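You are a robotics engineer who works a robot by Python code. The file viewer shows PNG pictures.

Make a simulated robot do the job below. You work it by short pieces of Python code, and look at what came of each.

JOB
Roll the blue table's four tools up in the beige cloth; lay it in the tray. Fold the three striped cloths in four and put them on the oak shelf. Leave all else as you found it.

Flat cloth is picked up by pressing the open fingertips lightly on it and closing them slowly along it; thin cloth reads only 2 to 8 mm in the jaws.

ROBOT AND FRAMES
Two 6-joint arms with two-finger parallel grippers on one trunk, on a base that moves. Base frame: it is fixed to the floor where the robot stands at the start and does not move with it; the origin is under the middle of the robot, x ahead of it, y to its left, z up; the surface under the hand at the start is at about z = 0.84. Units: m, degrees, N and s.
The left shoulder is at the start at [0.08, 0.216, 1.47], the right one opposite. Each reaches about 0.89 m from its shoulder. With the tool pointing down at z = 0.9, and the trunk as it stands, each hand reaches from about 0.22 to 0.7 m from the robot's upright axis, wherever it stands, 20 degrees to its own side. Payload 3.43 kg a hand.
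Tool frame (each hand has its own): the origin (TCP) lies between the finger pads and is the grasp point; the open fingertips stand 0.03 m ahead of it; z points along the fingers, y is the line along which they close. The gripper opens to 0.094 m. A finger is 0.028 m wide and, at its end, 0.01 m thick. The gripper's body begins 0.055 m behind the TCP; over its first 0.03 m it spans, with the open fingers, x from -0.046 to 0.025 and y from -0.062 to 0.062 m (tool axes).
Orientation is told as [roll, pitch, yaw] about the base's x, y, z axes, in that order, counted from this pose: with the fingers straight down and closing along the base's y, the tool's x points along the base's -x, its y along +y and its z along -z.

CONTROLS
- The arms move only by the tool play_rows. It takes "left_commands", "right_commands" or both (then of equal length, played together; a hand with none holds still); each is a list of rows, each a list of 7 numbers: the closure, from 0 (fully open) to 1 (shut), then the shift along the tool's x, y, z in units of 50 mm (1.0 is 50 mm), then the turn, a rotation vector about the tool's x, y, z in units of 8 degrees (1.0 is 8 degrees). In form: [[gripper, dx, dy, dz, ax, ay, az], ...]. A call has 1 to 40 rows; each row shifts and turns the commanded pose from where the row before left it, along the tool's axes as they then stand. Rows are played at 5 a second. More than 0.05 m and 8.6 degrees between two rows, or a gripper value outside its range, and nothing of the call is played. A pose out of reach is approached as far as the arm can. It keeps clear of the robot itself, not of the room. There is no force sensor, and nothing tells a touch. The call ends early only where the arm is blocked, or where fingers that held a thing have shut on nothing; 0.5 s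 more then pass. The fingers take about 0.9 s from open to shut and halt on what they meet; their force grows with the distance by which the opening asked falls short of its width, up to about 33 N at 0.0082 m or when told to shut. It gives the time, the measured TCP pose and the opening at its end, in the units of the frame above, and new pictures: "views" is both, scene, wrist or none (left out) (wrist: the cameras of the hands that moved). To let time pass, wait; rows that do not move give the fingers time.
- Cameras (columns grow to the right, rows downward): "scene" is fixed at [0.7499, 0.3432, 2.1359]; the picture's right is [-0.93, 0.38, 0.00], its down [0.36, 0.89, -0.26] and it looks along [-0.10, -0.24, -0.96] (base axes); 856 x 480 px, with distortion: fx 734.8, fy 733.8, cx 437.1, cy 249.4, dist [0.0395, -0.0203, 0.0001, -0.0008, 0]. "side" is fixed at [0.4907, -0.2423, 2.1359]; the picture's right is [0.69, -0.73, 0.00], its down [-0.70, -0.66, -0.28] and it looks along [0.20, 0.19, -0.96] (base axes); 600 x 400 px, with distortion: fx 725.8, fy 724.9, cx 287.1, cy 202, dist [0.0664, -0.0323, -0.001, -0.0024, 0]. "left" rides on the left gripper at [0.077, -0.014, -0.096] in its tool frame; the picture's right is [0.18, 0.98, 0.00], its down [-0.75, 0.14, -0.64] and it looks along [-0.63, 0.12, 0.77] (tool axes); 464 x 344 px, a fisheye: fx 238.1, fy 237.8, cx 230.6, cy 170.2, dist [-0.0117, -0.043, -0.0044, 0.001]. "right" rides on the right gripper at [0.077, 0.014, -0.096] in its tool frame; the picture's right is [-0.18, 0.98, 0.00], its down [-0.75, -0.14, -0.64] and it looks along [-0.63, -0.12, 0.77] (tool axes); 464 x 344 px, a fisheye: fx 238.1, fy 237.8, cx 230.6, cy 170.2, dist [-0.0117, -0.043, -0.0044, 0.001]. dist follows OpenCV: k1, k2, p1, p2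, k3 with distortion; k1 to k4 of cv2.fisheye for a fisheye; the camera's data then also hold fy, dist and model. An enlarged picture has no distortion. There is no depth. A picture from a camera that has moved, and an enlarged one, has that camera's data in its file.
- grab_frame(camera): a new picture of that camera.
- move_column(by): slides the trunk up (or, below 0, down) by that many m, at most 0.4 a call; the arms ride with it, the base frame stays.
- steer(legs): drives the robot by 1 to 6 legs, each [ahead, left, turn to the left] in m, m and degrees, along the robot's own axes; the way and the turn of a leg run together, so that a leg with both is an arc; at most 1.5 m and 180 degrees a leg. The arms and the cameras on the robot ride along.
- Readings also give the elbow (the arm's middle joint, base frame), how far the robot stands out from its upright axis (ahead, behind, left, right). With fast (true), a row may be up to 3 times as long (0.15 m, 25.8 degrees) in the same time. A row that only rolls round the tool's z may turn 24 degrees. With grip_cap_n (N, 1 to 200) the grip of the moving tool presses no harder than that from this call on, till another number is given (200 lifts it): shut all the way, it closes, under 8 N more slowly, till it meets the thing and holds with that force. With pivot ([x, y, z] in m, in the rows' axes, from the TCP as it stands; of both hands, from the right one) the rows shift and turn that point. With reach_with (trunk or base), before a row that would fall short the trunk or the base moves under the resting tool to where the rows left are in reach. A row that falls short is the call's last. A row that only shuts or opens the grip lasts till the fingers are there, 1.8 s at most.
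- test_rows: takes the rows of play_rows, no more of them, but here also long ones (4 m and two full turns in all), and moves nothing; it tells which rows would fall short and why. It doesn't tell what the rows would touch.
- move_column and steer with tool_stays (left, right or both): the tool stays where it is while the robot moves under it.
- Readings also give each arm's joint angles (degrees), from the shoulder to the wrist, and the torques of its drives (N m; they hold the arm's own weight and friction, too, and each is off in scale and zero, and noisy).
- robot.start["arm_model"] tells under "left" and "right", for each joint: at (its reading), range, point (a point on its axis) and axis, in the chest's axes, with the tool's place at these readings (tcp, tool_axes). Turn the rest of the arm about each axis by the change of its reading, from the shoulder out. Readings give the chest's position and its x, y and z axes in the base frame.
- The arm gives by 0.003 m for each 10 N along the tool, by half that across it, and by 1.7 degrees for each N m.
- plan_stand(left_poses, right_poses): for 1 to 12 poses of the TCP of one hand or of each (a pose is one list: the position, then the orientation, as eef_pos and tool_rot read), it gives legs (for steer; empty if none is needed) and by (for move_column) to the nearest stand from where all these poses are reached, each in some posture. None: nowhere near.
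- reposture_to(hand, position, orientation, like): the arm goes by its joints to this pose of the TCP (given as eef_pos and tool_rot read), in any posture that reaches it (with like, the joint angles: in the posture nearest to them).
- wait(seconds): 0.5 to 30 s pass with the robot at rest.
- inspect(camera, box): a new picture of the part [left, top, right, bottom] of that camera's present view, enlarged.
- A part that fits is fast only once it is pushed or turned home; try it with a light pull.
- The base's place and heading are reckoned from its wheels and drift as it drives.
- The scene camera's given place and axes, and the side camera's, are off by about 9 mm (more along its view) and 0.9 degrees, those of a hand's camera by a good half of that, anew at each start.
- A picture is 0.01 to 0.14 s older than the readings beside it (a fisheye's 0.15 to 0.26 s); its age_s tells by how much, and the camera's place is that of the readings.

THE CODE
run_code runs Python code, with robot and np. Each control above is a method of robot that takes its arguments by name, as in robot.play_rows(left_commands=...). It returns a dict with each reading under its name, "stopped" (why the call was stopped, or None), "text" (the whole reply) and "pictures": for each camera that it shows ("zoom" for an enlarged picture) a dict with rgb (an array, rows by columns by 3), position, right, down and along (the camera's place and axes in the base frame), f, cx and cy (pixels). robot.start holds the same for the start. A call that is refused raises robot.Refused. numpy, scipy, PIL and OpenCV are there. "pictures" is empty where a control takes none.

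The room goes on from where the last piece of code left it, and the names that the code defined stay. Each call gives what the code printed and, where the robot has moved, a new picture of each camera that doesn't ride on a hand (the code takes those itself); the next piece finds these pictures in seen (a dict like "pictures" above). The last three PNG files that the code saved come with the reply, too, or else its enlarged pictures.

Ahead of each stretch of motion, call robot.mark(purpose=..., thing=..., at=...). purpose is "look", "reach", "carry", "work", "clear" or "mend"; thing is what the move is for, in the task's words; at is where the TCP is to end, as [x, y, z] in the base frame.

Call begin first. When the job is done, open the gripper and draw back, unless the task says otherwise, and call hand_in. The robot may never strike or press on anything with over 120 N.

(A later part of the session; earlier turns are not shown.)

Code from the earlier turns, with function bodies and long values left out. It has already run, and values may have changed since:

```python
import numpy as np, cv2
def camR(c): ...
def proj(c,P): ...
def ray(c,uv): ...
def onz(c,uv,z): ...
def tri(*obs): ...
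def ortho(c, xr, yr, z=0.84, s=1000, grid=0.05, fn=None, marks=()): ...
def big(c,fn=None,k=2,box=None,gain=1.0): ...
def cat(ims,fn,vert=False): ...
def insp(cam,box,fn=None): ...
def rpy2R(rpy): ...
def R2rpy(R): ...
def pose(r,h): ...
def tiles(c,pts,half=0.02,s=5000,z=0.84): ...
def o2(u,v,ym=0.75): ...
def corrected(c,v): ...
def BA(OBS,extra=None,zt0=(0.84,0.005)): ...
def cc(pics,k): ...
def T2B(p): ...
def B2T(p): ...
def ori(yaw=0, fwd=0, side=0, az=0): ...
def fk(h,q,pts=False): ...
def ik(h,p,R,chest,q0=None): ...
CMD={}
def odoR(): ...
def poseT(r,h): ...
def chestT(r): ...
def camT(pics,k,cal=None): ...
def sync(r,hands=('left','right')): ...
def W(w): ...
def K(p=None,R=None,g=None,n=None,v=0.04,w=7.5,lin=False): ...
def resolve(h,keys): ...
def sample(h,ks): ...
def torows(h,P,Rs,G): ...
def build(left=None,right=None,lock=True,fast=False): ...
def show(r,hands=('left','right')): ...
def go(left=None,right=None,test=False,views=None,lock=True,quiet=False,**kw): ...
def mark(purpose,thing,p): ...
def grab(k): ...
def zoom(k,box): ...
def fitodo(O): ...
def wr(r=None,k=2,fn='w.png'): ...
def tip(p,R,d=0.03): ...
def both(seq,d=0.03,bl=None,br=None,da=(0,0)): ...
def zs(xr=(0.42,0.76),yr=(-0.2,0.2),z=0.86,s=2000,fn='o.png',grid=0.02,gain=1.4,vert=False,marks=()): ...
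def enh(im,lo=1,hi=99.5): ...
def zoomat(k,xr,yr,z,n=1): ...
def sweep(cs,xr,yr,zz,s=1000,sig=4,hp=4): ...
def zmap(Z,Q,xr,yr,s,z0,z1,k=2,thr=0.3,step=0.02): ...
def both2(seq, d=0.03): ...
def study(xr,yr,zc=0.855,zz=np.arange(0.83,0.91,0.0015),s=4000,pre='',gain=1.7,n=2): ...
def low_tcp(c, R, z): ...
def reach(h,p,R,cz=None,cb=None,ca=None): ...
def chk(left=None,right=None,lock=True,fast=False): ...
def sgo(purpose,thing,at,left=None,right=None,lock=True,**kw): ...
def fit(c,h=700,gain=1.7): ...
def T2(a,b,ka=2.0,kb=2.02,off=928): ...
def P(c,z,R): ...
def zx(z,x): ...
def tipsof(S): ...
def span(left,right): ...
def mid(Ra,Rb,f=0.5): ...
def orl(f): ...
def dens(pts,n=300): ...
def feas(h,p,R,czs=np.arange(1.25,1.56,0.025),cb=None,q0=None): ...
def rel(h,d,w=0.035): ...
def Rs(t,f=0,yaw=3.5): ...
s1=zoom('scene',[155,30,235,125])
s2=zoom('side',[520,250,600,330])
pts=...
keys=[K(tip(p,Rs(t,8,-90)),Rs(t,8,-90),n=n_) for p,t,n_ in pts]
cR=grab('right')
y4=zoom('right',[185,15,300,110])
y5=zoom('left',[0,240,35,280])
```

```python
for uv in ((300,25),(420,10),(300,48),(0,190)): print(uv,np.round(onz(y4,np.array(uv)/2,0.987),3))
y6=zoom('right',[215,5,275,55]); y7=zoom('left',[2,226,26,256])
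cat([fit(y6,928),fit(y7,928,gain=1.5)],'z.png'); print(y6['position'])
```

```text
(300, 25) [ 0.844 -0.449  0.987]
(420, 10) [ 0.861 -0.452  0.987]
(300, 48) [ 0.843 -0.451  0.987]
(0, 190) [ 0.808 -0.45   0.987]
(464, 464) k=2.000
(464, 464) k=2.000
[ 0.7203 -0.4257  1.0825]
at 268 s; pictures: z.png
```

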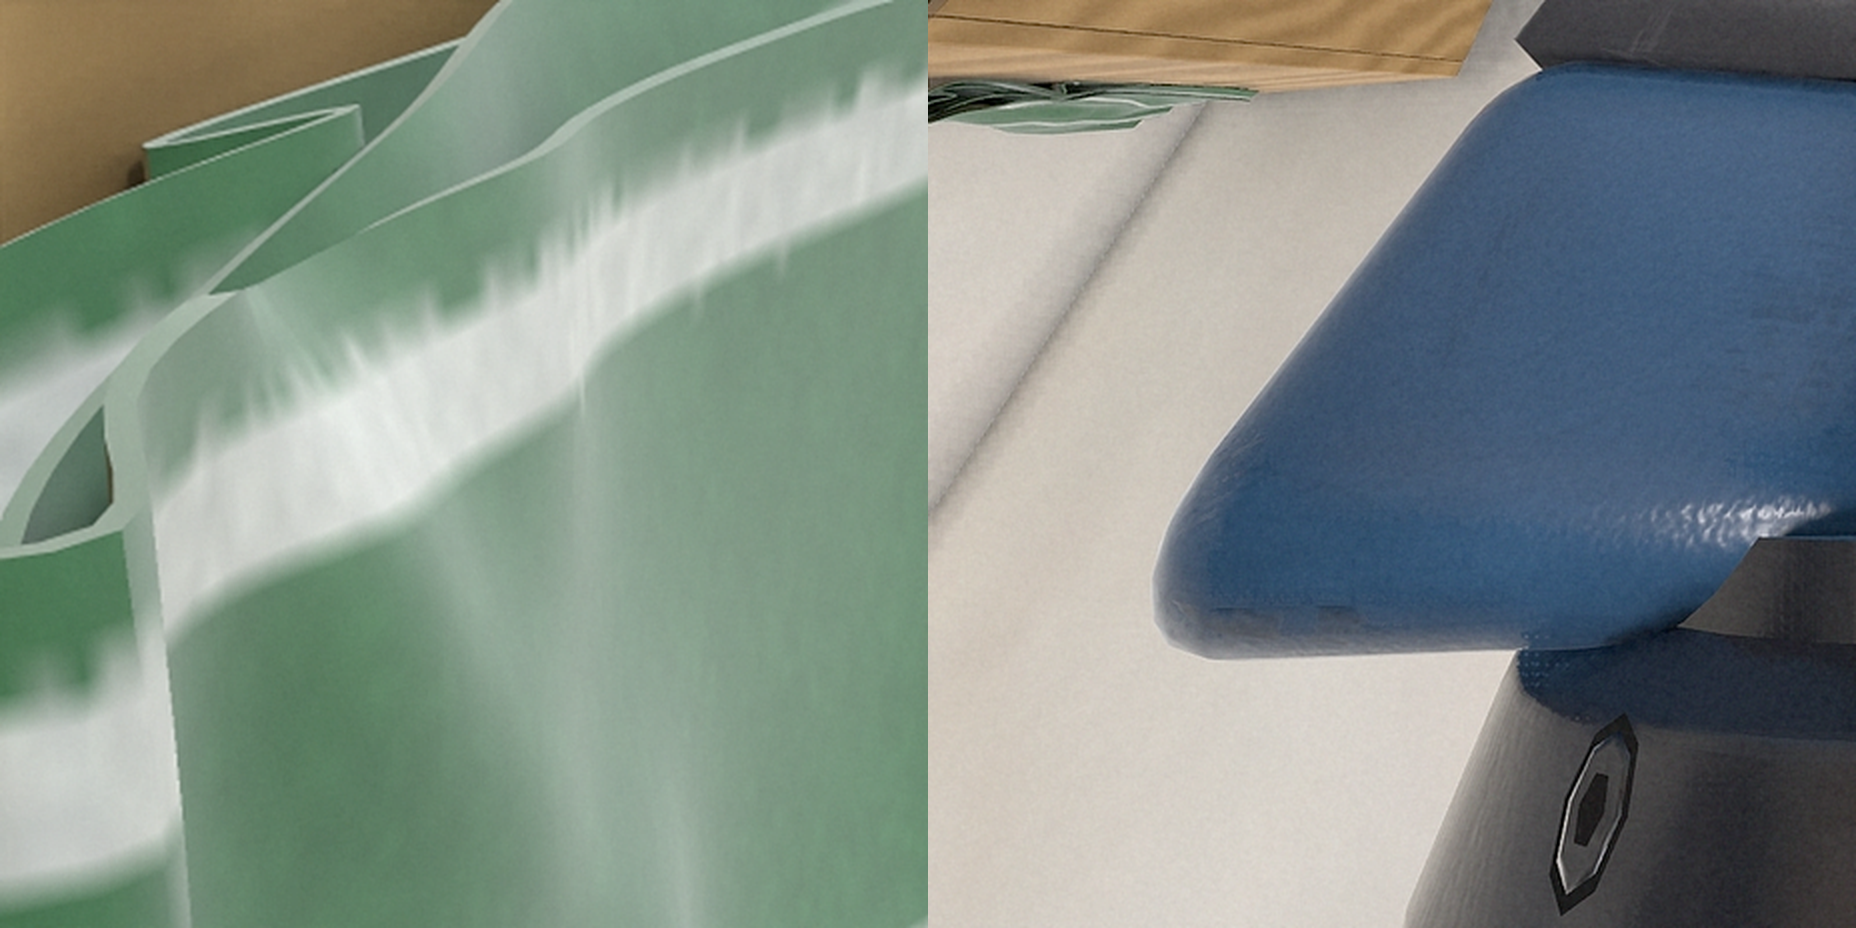

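```python
p0,R_=CMD['right']
p1=p0+0.015*R_[:,1]-np.array([0.004,0,0.002])
keys=[K(p1,g=W(0.034),n=3),K(p1+[-0.04,0,0.002],n=3)]
r=sgo('clear','green striped cloth',keys[-1]['p'],right=keys)
y4=zoom('right',[100,0,330,190]); a1=fit(y4,880)
Rv=ori(-70,35)
keys=[K(p1+[-0.045,0.02,0.05],mid(R_,Rv,0.3),n=3),K((0.76,-0.36,1.13),Rv,n=5)]
r=sgo('clear','green striped cloth',keys[-1]['p'],right=keys)
cR=grab('right'); a1.save('z2.png'); cat([big(cR,k=2,gain=1.3),ortho(cR,(0.68,1.04),(-0.66,-0.24),z=0.99,s=2200,grid=0.02)],'z.png')
```

```text
rows 6 t=269.4 stopped=None chest=[ 0.126 -0.001  1.392]
 right p=[ 0.7422 -0.516   1.0335] err_mm=[-0.6 -0.2  0.9] ang=0.5 w=0.0338 q=[36, 19, 0, 94, 24, -64, 57] tq=[1.69, 14.48, 0.23, 7.81, 0.51, 0.55, -0.05]
(464, 464) k=1.897
rows 8 t=271.6 stopped=None chest=[ 0.127 -0.001  1.392]
 right p=[ 0.7595 -0.3592  1.1301] err_mm=[-0.5  0.8  0.1] ang=0.4 w=0.0338 q=[18, 30, 0, 107, 10, -102, 57] tq=[1.87, 16.43, 0.31, 6.1, 0.24, 0.53, -0.05]
at 272 s; pictures: scene, side, z2.png, z.png
```

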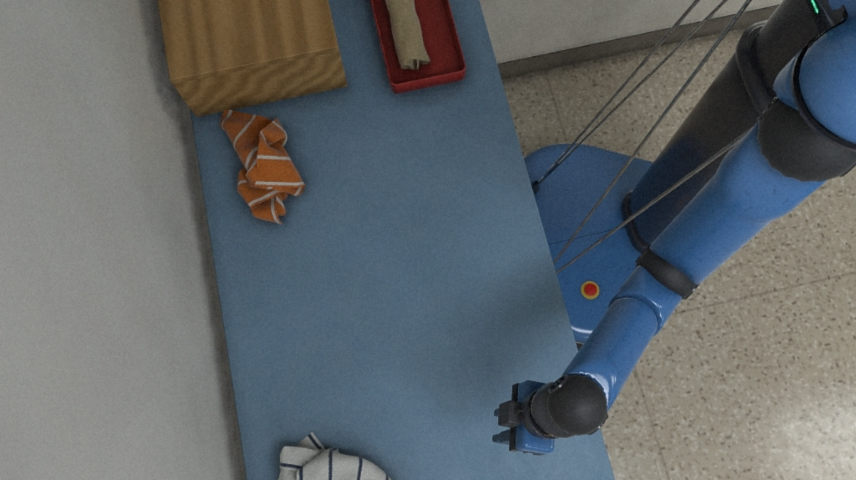

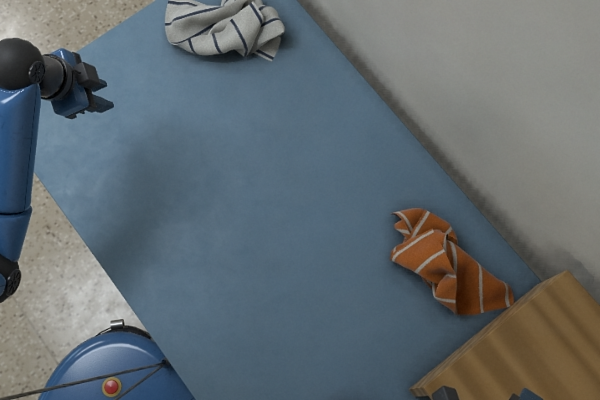

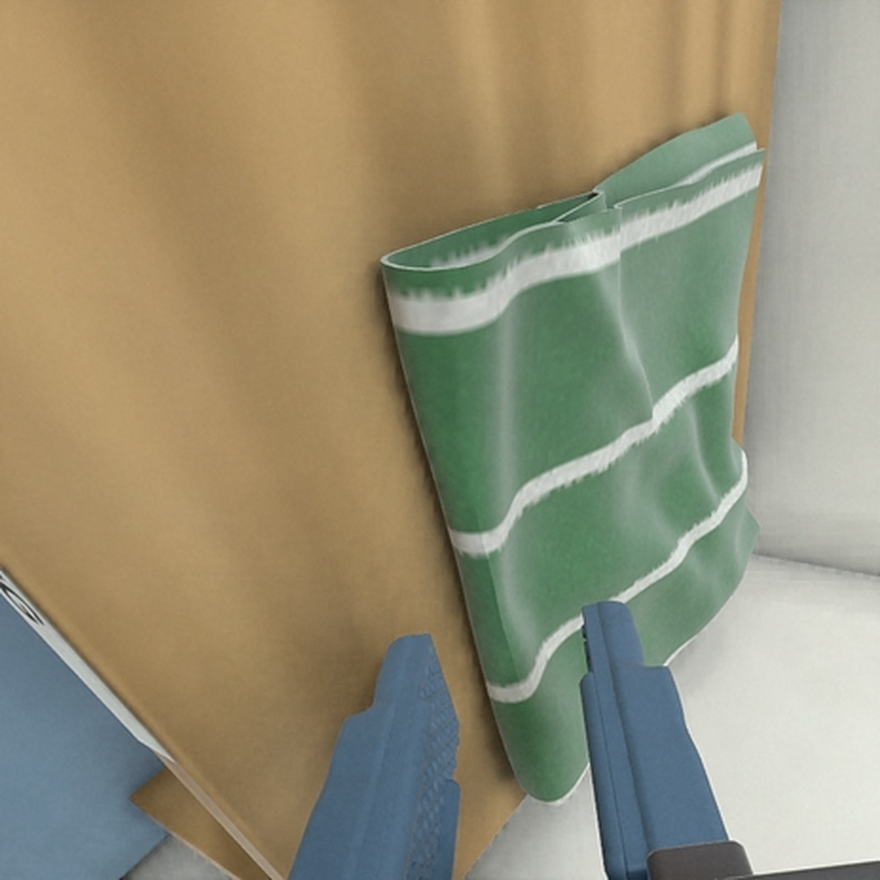

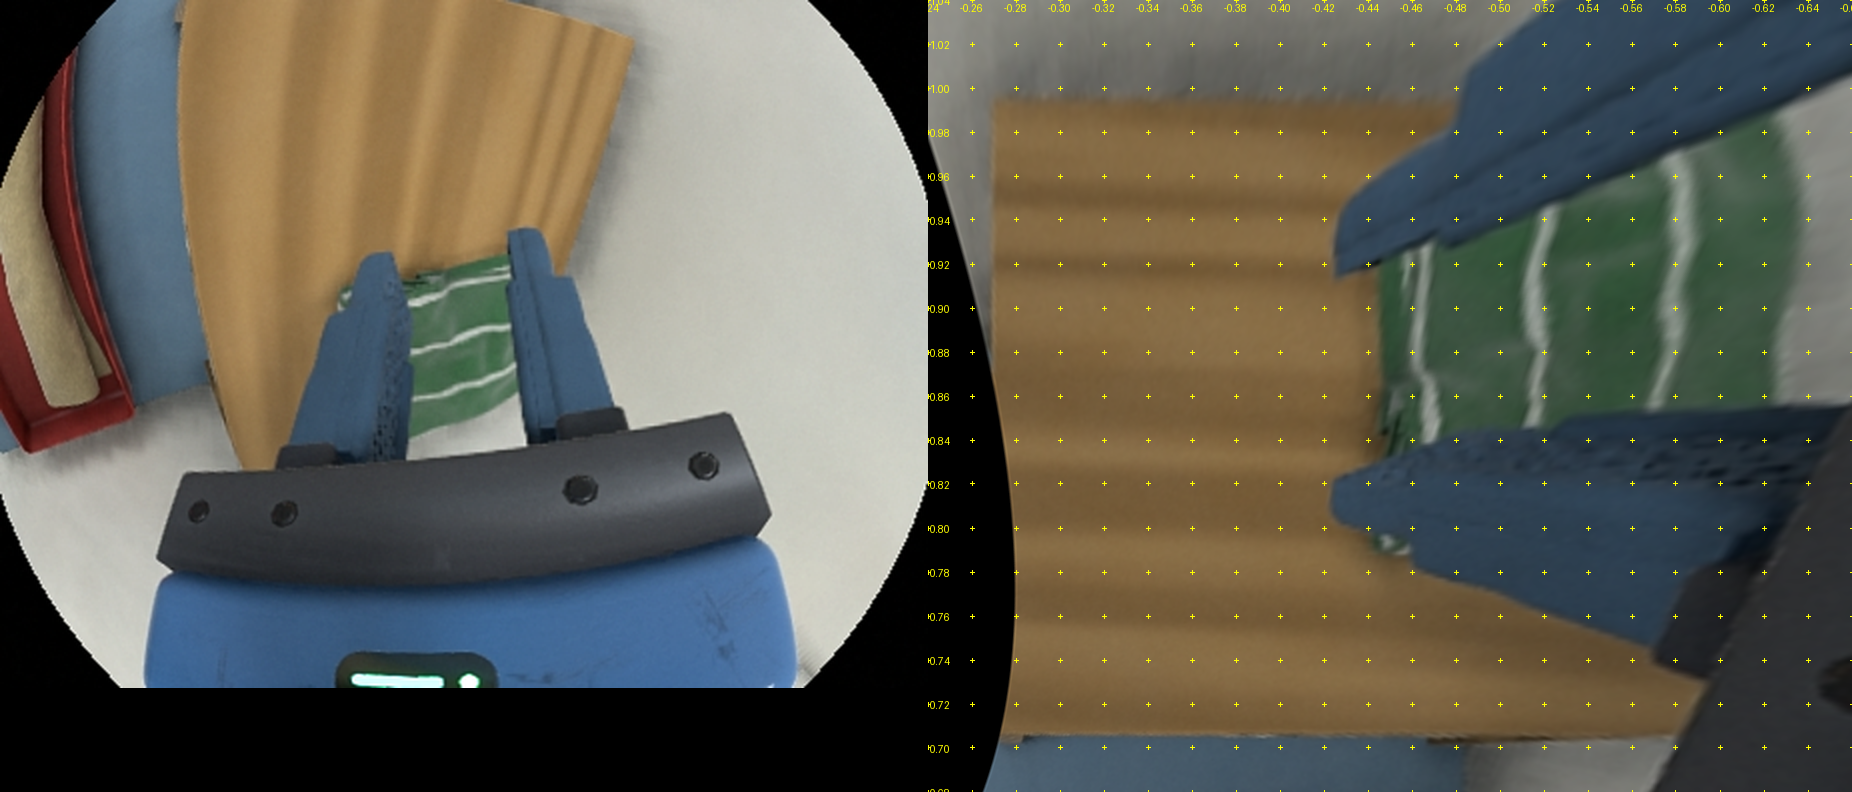

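```python
cs,Z,Q=study((0.80,0.98),(-0.28,0.02),zc=0.885,zz=np.arange(0.83,0.93,0.0015),s=5000,gain=1.5)
cat([fit(cs[0],520,gain=1.5),fit(cs[1],660,gain=1.5)],'z.png')
```

```text
(856, 479) k=1.086
(600, 396) k=1.667
at 272 s; pictures: o1.png, zm.png, z.png
```

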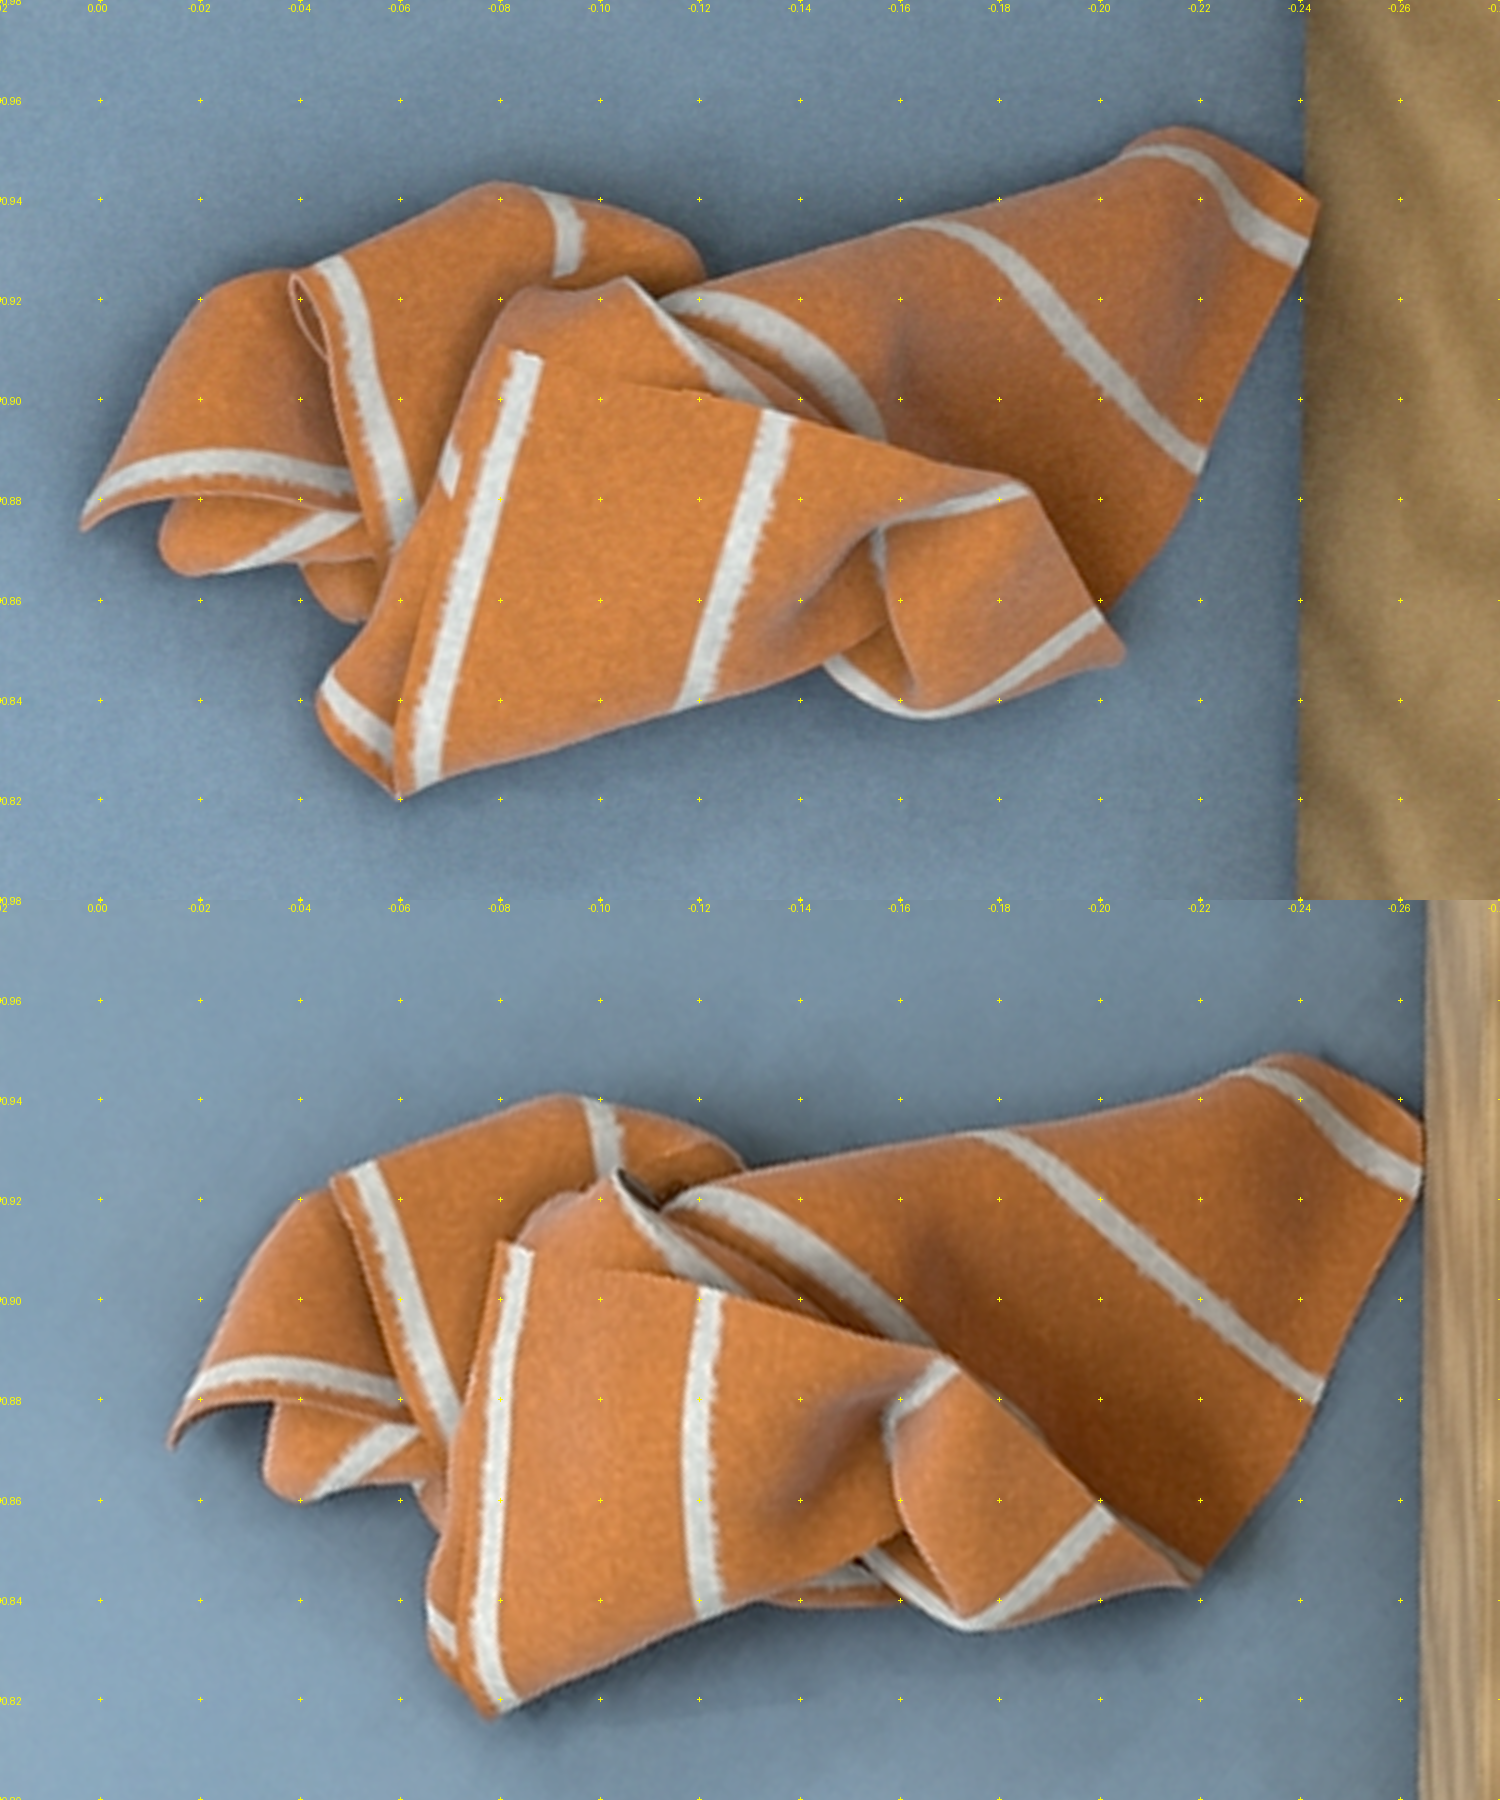

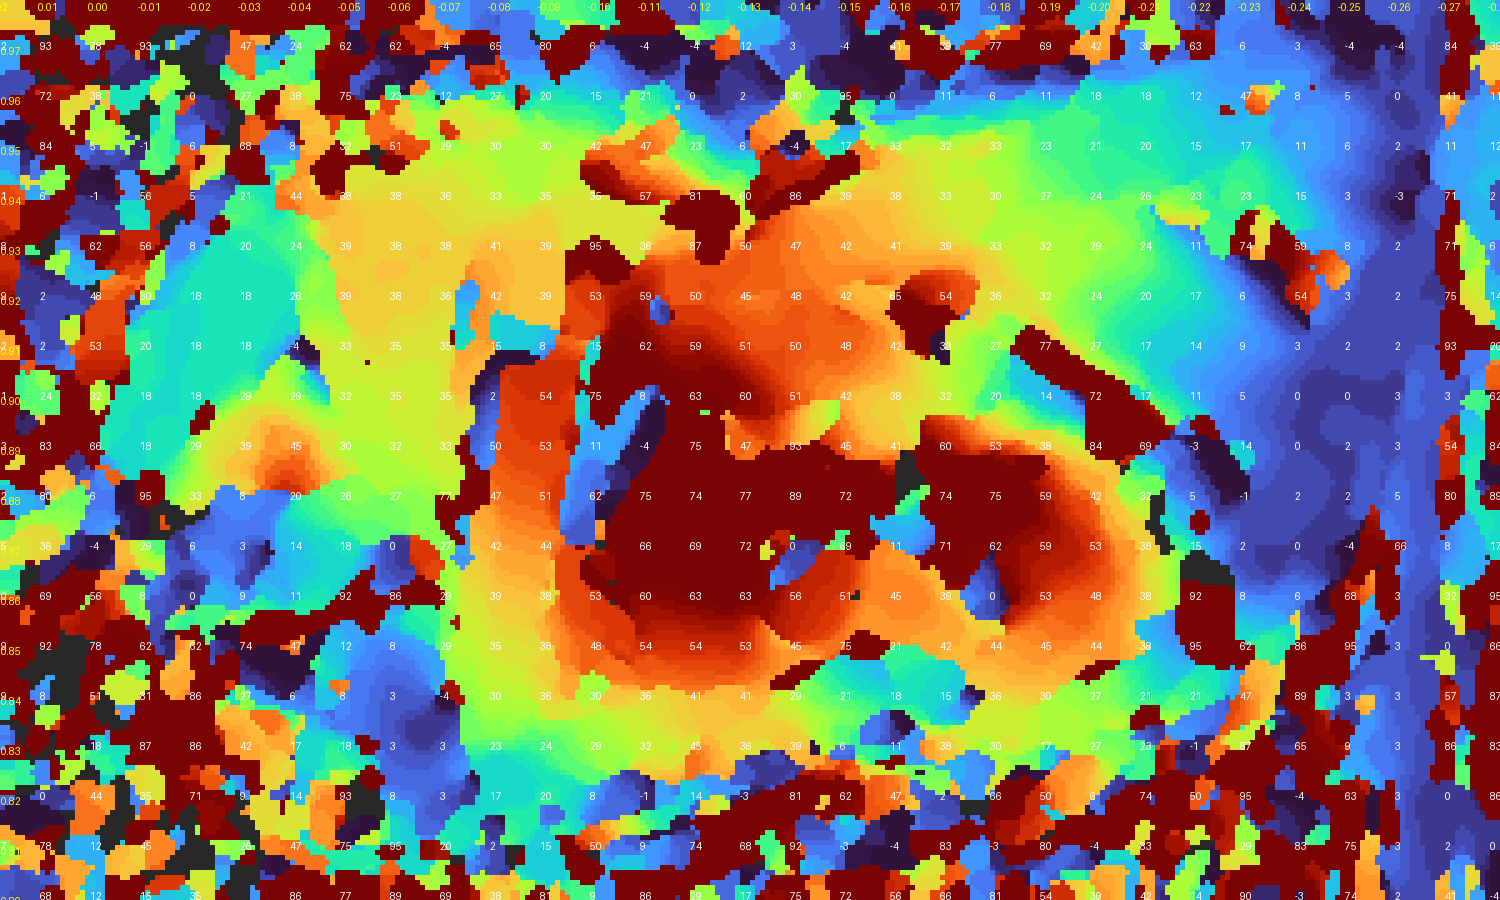

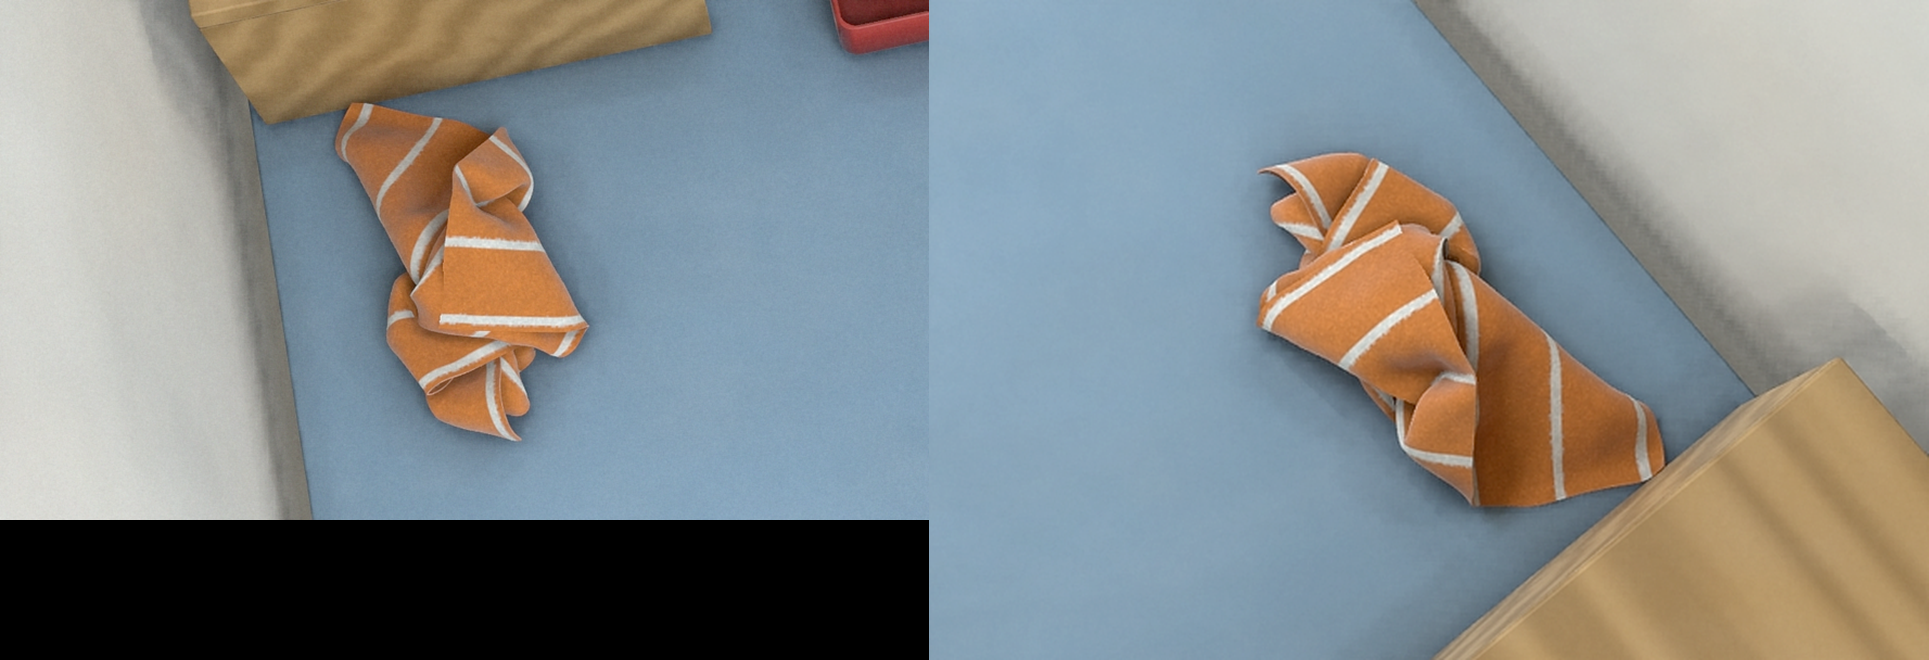

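```python
xr,yr=(0.84,0.94),(-0.15,0.01)
q1=zoomat('scene',xr,yr,(0.85,0.9),n=3); q2=zoomat('side',xr,yr,(0.85,0.9),n=3)
fit(q1,958,gain=1.5).save('z.png'); fit(q2,990,gain=1.5).save('z2.png')
```

```text
(856, 479) k=2.000
(600, 396) k=2.500
at 272 s; pictures: z.png, z2.png
```

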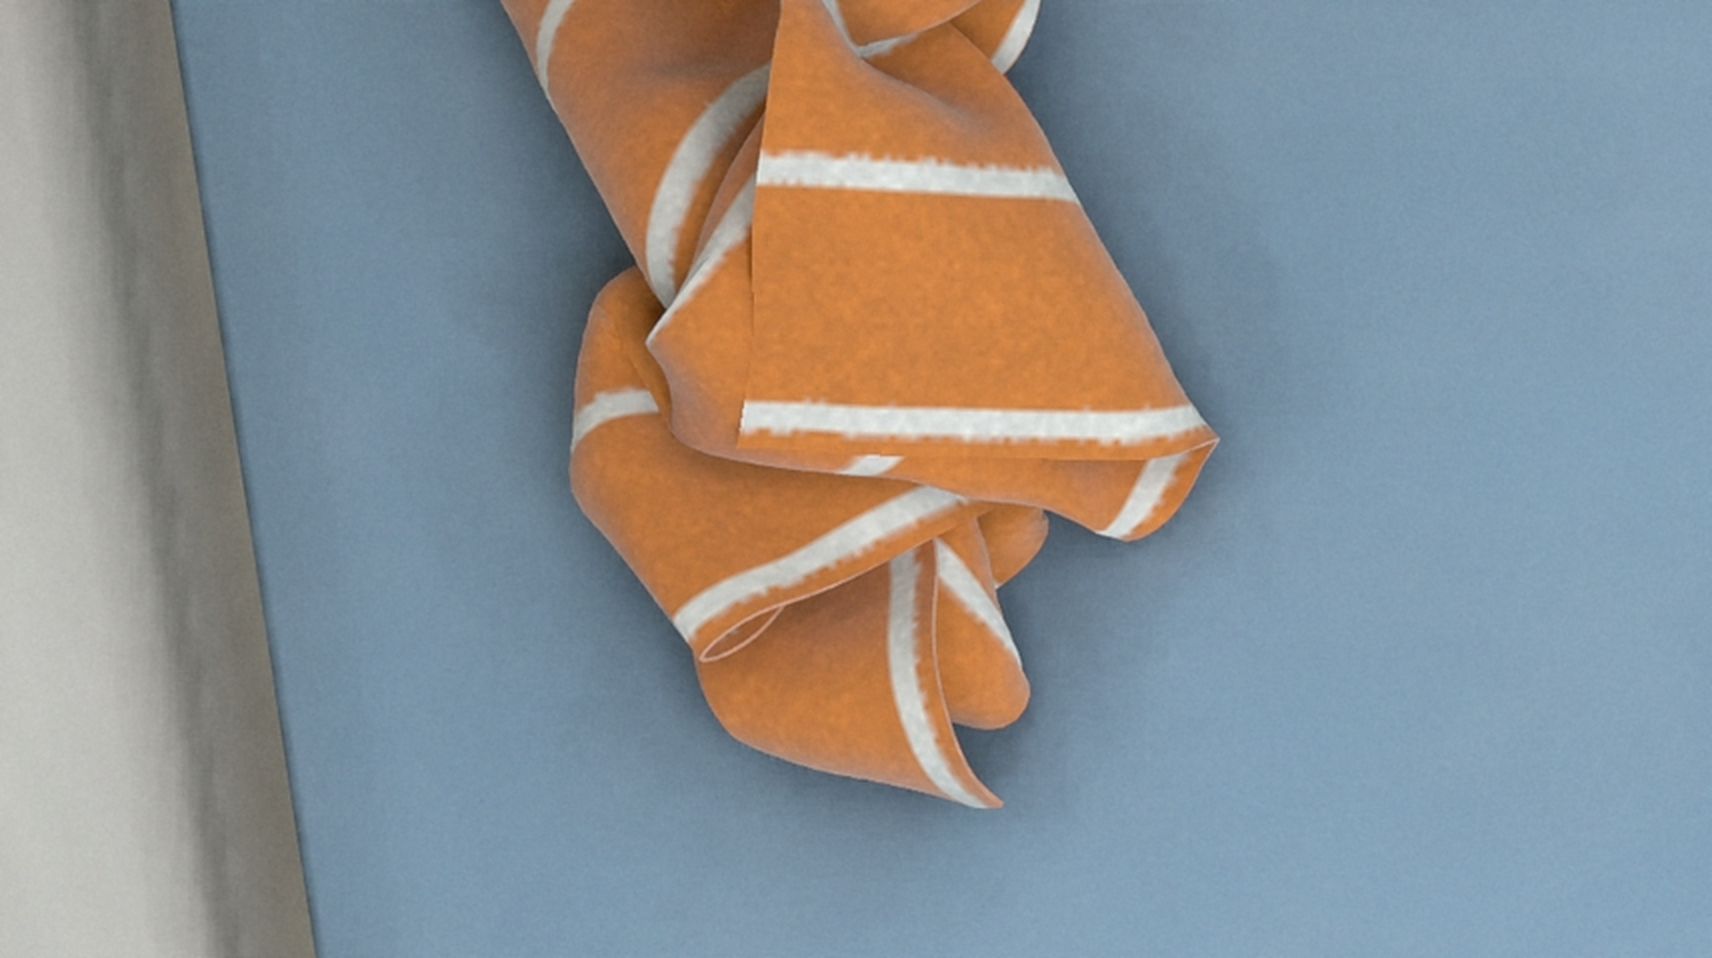

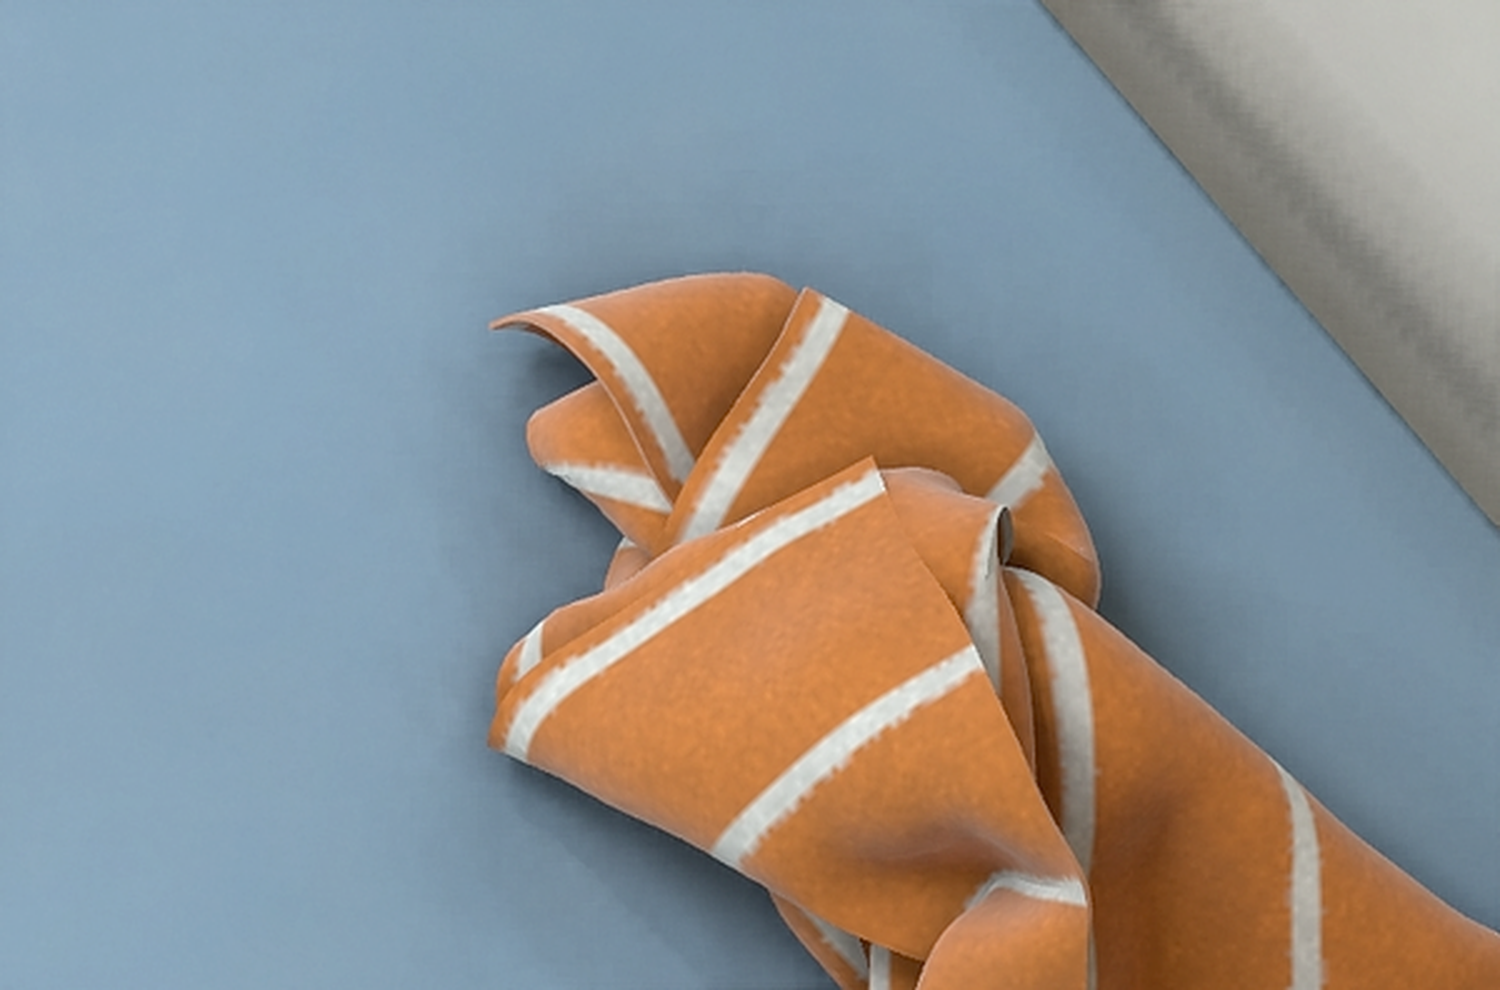

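```python
def TT(a,b,c1=None,k1=2.0,c2=None,k2=2.5):
    p,e=tri((c1 or q1,(np.array(a)+.5)/k1-.5),(c2 or q2,(np.array(b)+.5)/k2-.5)); return np.round(p+[0,0,0.003],4),round(float(e.max()),4)
def curve(A,B,n=8,c1=None,k1=2.0,c2=None,k2=2.5):
    B_=dens(B,150)
    for p in dens(A,n):
        ts=[TT(p,q,c1,k1,c2,k2) for q in B_]; k=int(np.argmin([t[1] for t in ts])); print('  ',ts[k],k)
print('P1',TT((738,447),(872,457))); print('s2 end',TT((757,168),(977,657))); print('P3',TT((1002,805),(489,326)))
print('loop',TT((700,658),(806,289))); print('near fold',TT((1219,438),(488,742))); print('under tip',TT((650,343),(1002,506)))
print('s1 mid'); curve([(742,417),(900,422),(1100,428),(1200,415)],[(880,481),(760,545),(640,627),(560,682),(515,750)],6)
print('hood stripe'); curve([(903,555),(900,650),(912,720),(940,775),(975,802)],[(683,470),(650,405),(605,345),(570,315),(530,312)],6)
```

```text
P1 (array([ 0.9115, -0.0799,  0.8873]), 0.0007)
s2 end (array([ 0.8935, -0.1235,  0.9144]), 0.0003)
P3 (array([ 0.8798, -0.0094,  0.8514]), 0.0006)
loop (array([ 0.9285, -0.0449,  0.8725]), 0.0006)
near fold (array([ 0.8243, -0.0746,  0.8517]), 0.0006)
under tip (array([ 0.9237, -0.1032,  0.8916]), 0.0006)
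s1 mid
   (array([ 0.9088, -0.0847,  0.8896]), 0.0001) 1
   (array([ 0.8921, -0.0811,  0.8867]), 0.0001) 30
   (array([ 0.8755, -0.0787,  0.8811]), 0.0001) 60
   (array([ 0.8595, -0.0772,  0.8733]), 0.0) 89
   (array([ 0.8428, -0.0752,  0.8673]), 0.0001) 118
   (array([ 0.8269, -0.0793,  0.8541]), 0.0007) 149
hood stripe
   (array([ 0.883 , -0.0487,  0.8917]), 0.0) 37
   (array([ 0.8872, -0.0425,  0.8801]), 0.0) 54
   (array([ 0.8905, -0.035 ,  0.8712]), 0.0) 75
   (array([ 0.8903, -0.0238,  0.8711]), 0.0) 110
   (array([ 0.8893, -0.0164,  0.8612]), 0.0) 136
   (array([ 0.8865, -0.0118,  0.8514]), 0.0023) 149
at 272 s; pictures: none, as the robot has not moved
```

```python
RP3=ori(-90+8,60,az=-8)
feas('left',tip((0.90,-0.02,0.858),RP3),RP3,q0=[-20,40,0,40,0,-30,-70])
feas('left',tip((0.84,-0.012,0.89),RP3),RP3,q0=[-20,40,0,40,0,-30,-70])
RRo=ori(20,30)
feas('right',np.array((0.64,-0.20,1.0)),RRo)
```

```text
left [ 0.874 -0.016  0.873] (np.float64(1.25), np.float64(1.4))
left [ 0.814 -0.008  0.905] (np.float64(1.25), np.float64(1.475))
right [ 0.64 -0.2   1.  ] (np.float64(1.3), np.float64(1.55))
at 272 s; pictures: none, as the robot has not moved
```

```python
RP3=ori(-95,60,az=-5)
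L=[K((0.66,0.22,0.97),mid(CMD['left'][1],RP3,0.55),n=7),K(tip((0.83,-0.012,0.895),RP3),RP3,W(0.026),n=8)]
Rr=[K((0.67,-0.27,1.10),mid(CMD['right'][1],RRo,0.4),n=5),K((0.60,-0.25,1.0),RRo,n=8)]
r=sgo('reach','orange striped cloth',L[-1]['p'],left=L,right=Rr,lock=False)
wr(); y5=zoom('left',[150,40,330,180]); y4=zoom('right',[220,130,340,230]); cat([fit(y5,928,gain=1.4),fit(y4,928,gain=1.4)],'z.png')
```

```text
rows 15 t=275.6 stopped=None chest=[ 0.127 -0.002  1.392]
 left p=[ 0.8061 -0.0081  0.9073] err_mm=[ 2.   1.6 -2.7] ang=0.4 w=0.0284 q=[-26, 19, 0, 68, -34, -34, -50] tq=[0.29, 18.97, 0.21, 7.27, -0.52, 0.51, -0.03]
 right p=[ 0.5995 -0.2507  0.9998] err_mm=[-0.5 -0.7 -0.2] ang=0.3 w=0.0338 q=[6, -4, 0, 129, 3, -95, -26] tq=[1.58, 7.37, 0.3, 7.05, 0.08, 0.36, -0.04]
(464, 464) k=2.000
(464, 464) k=2.000
at 276 s; pictures: scene, side, w.png, z.png
```

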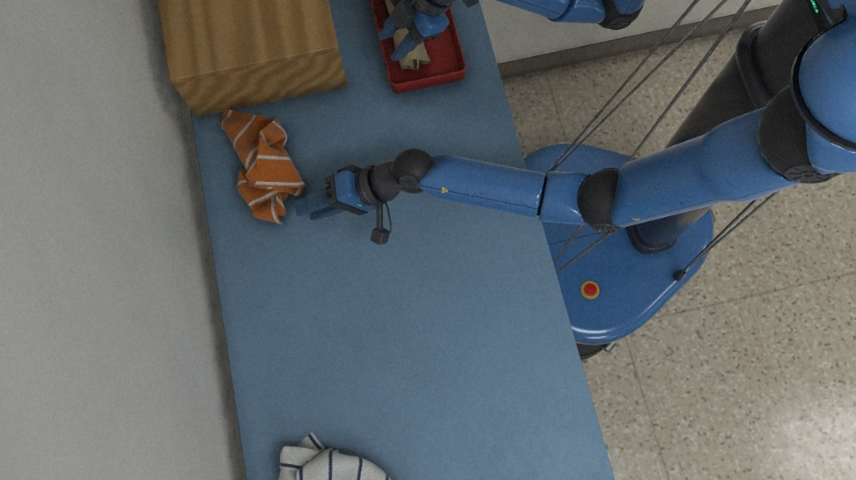

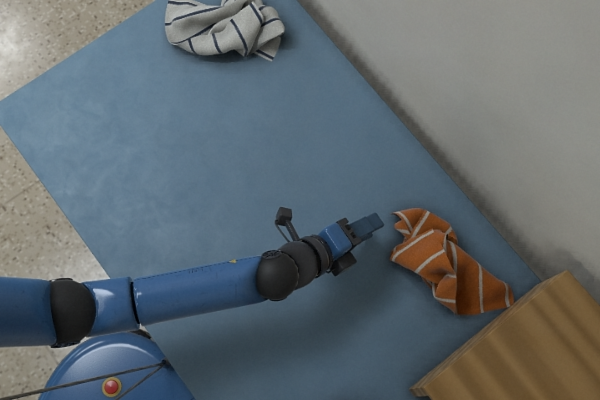

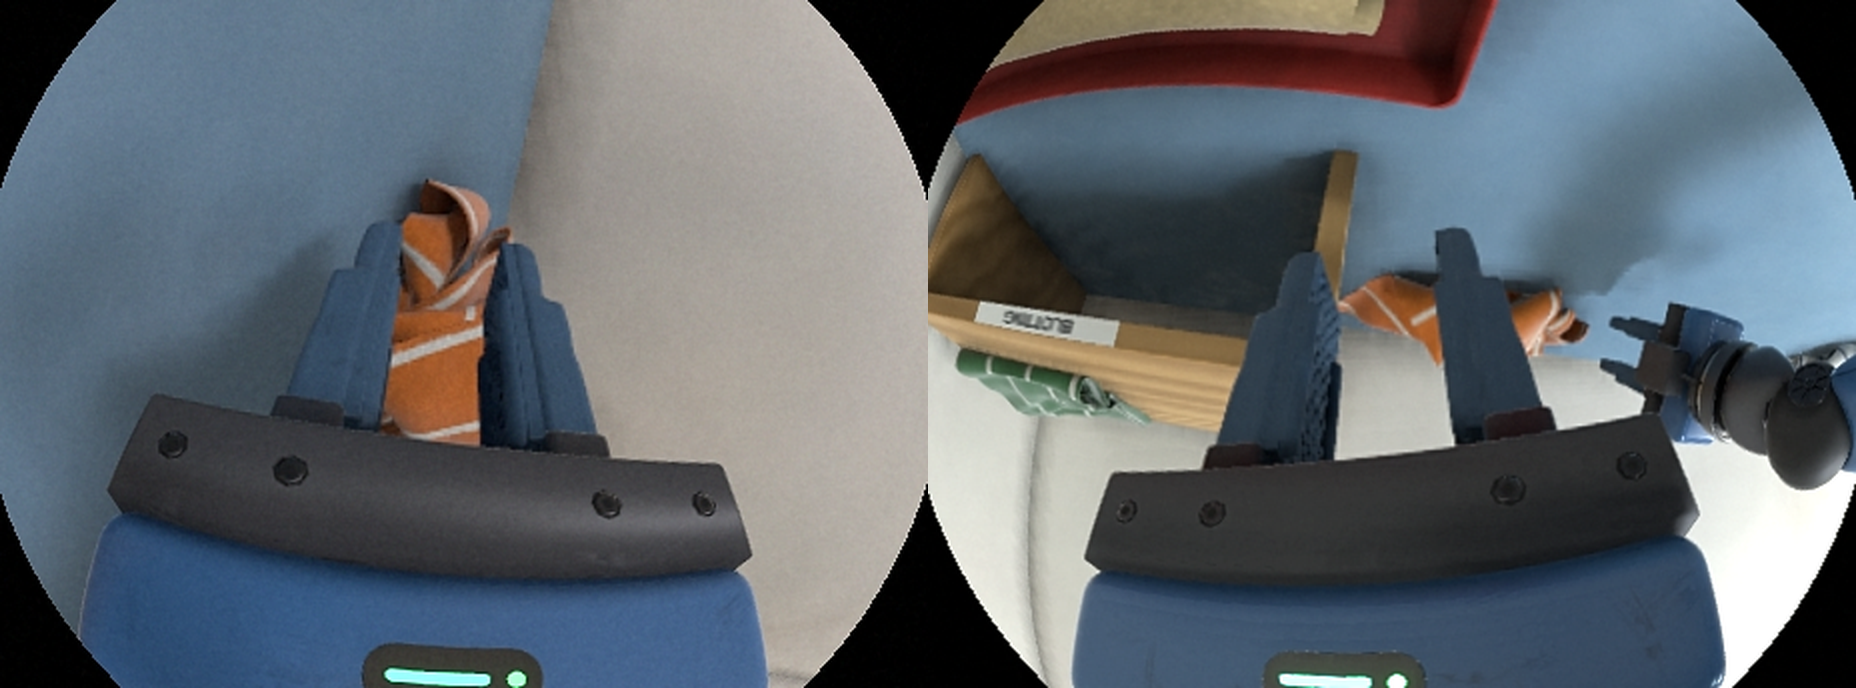

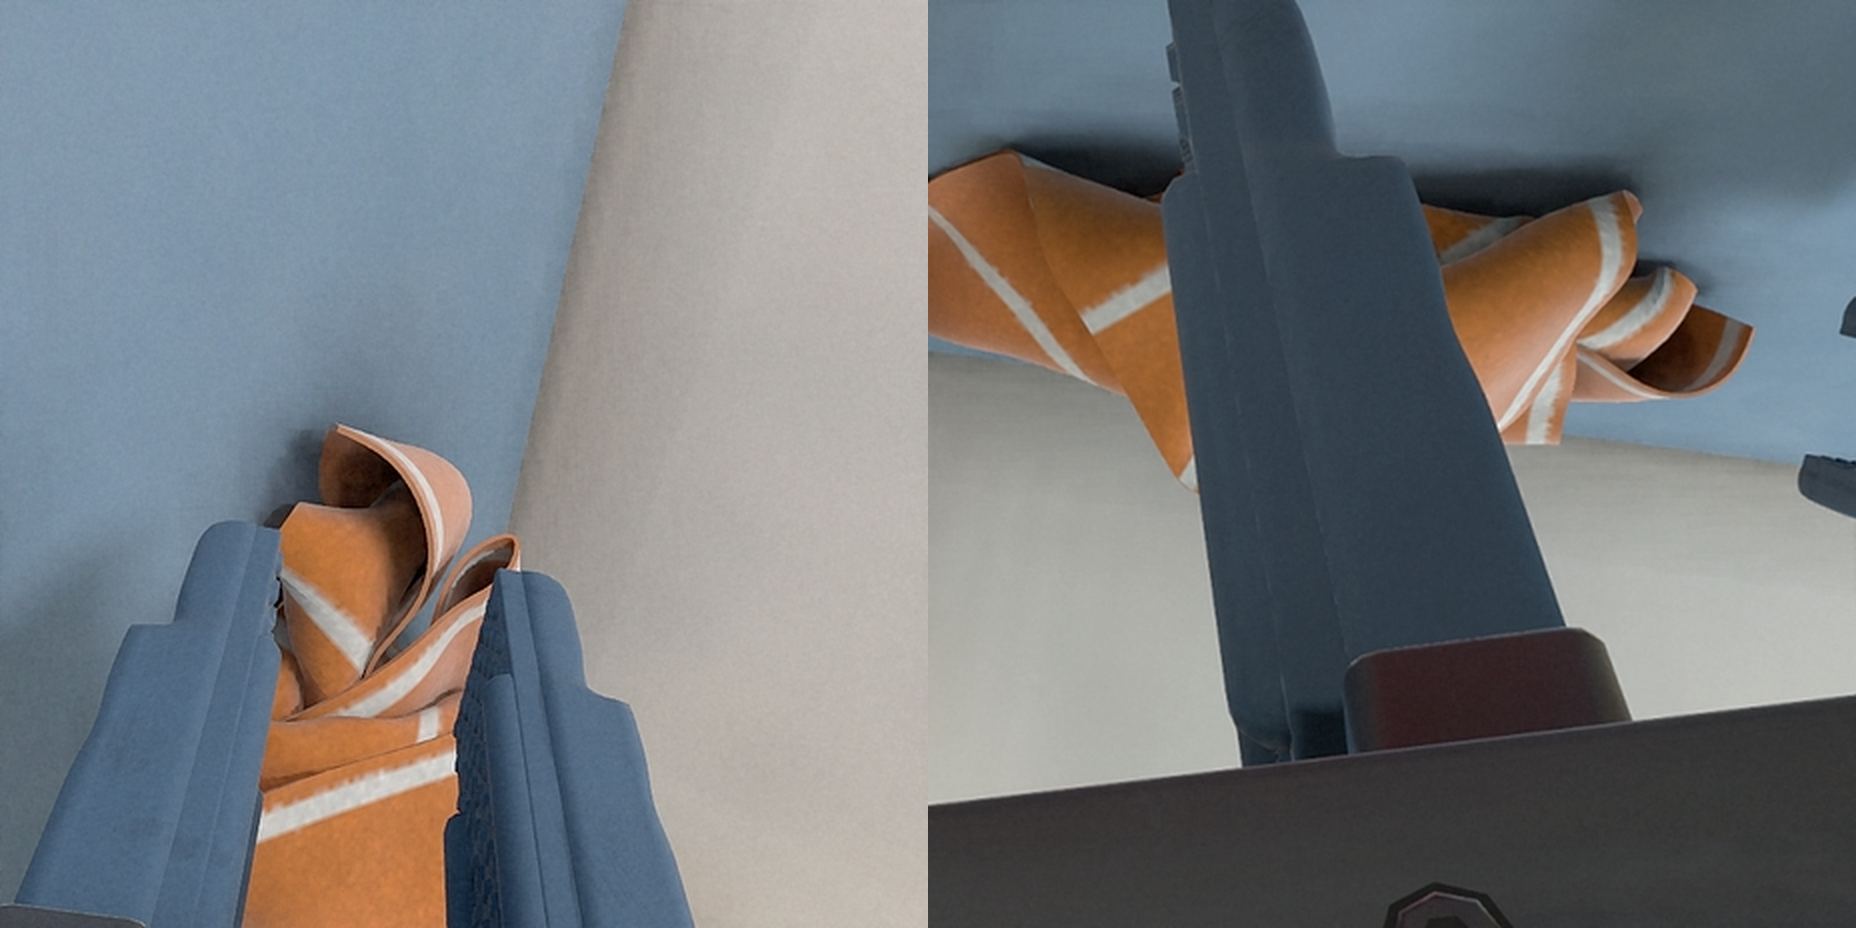

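```python
print('edge'); curve([(338,426),(375,448),(405,482),(422,520),(428,560),(420,600),(395,638),(367,672)],[(1002,805),(975,775),(950,725),(937,670),(935,600),(937,545)],9,y5,2.0,q1,2.0)
print('edge/side'); curve([(338,426),(375,448),(405,482),(422,520),(428,560),(420,600),(395,638),(367,672)],[(489,326),(520,322),(560,340),(600,385),(630,430),(650,470),(670,512)],9,y5,2.0,q2,2.5)
print('tip',TT((338,426),(1752-928,328),y5,2.0,y4,2.0))
print('inner fold',TT((298,503),(530,415),y5,2.0,q2,2.5),TT((298,503),(1690-928,280),y5,2.0,y4,2.0))
print('inner stripe'); curve([(285,575),(325,612),(365,660)],[(1020,665),(985,610),(945,555)],4,y5,2.0,q1,2.0)
print('short edge on table',onz(y5,np.array((320,470))/2,0.841),onz(y5,np.array((325,500))/2,0.841),onz(y4,np.array((1693-928,303))/2,0.841))
```

```text
edge
   (array([ 0.8785, -0.0073,  0.8565]), 0.0001) 0
   (array([ 0.88 , -0.009,  0.863]), 0.0) 12
   (array([ 0.8817, -0.013 ,  0.8683]), 0.0) 29
   (array([ 0.8828, -0.0182,  0.8727]), 0.0001) 47
   (array([ 0.8832, -0.025 ,  0.8757]), 0.0) 68
   (array([ 0.8825, -0.0324,  0.8774]), 0.0001) 89
   (array([ 0.8814, -0.0406,  0.8766]), 0.0) 110
   (array([ 0.8806, -0.0496,  0.8729]), 0.0) 130
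   (array([ 0.8796, -0.0586,  0.8688]), 0.0002) 149
edge/side
   (array([ 0.8828, -0.0104,  0.8535]), 0.0007) 7
   (array([ 0.8815, -0.0113,  0.8614]), 0.0012) 9
   (array([ 0.8784, -0.0121,  0.8695]), 0.0009) 7
   (array([ 0.8731, -0.0126,  0.8774]), 0.0) 0
   (array([ 0.8832, -0.0251,  0.8757]), 0.0) 45
   (array([ 0.8828, -0.0327,  0.8772]), 0.0) 65
   (array([ 0.8824, -0.0413,  0.8762]), 0.0001) 88
   (array([ 0.8816, -0.0504,  0.8725]), 0.0) 114
   (array([ 0.8802, -0.0592,  0.8685]), 0.0001) 139
tip (array([ 0.8815, -0.0091,  0.8532]), 0.0013)
inner fold (array([ 0.877 , -0.0271,  0.8487]), 0.0019) (array([ 0.8805, -0.028 ,  0.8438]), 0.0032)
inner stripe
   (array([ 0.8709, -0.0375,  0.852 ]), 0.0) 5
   (array([ 0.8722, -0.0414,  0.8585]), 0.0) 41
   (array([ 0.8744, -0.0469,  0.8641]), 0.0) 85
   (array([ 0.8778, -0.0544,  0.8688]), 0.0) 140
short edge on table [ 0.8938 -0.0264  0.841 ] [ 0.8968 -0.0346  0.841 ] [ 0.8869 -0.0223  0.841 ]
at 276 s; pictures: none, as the robot has not moved
```

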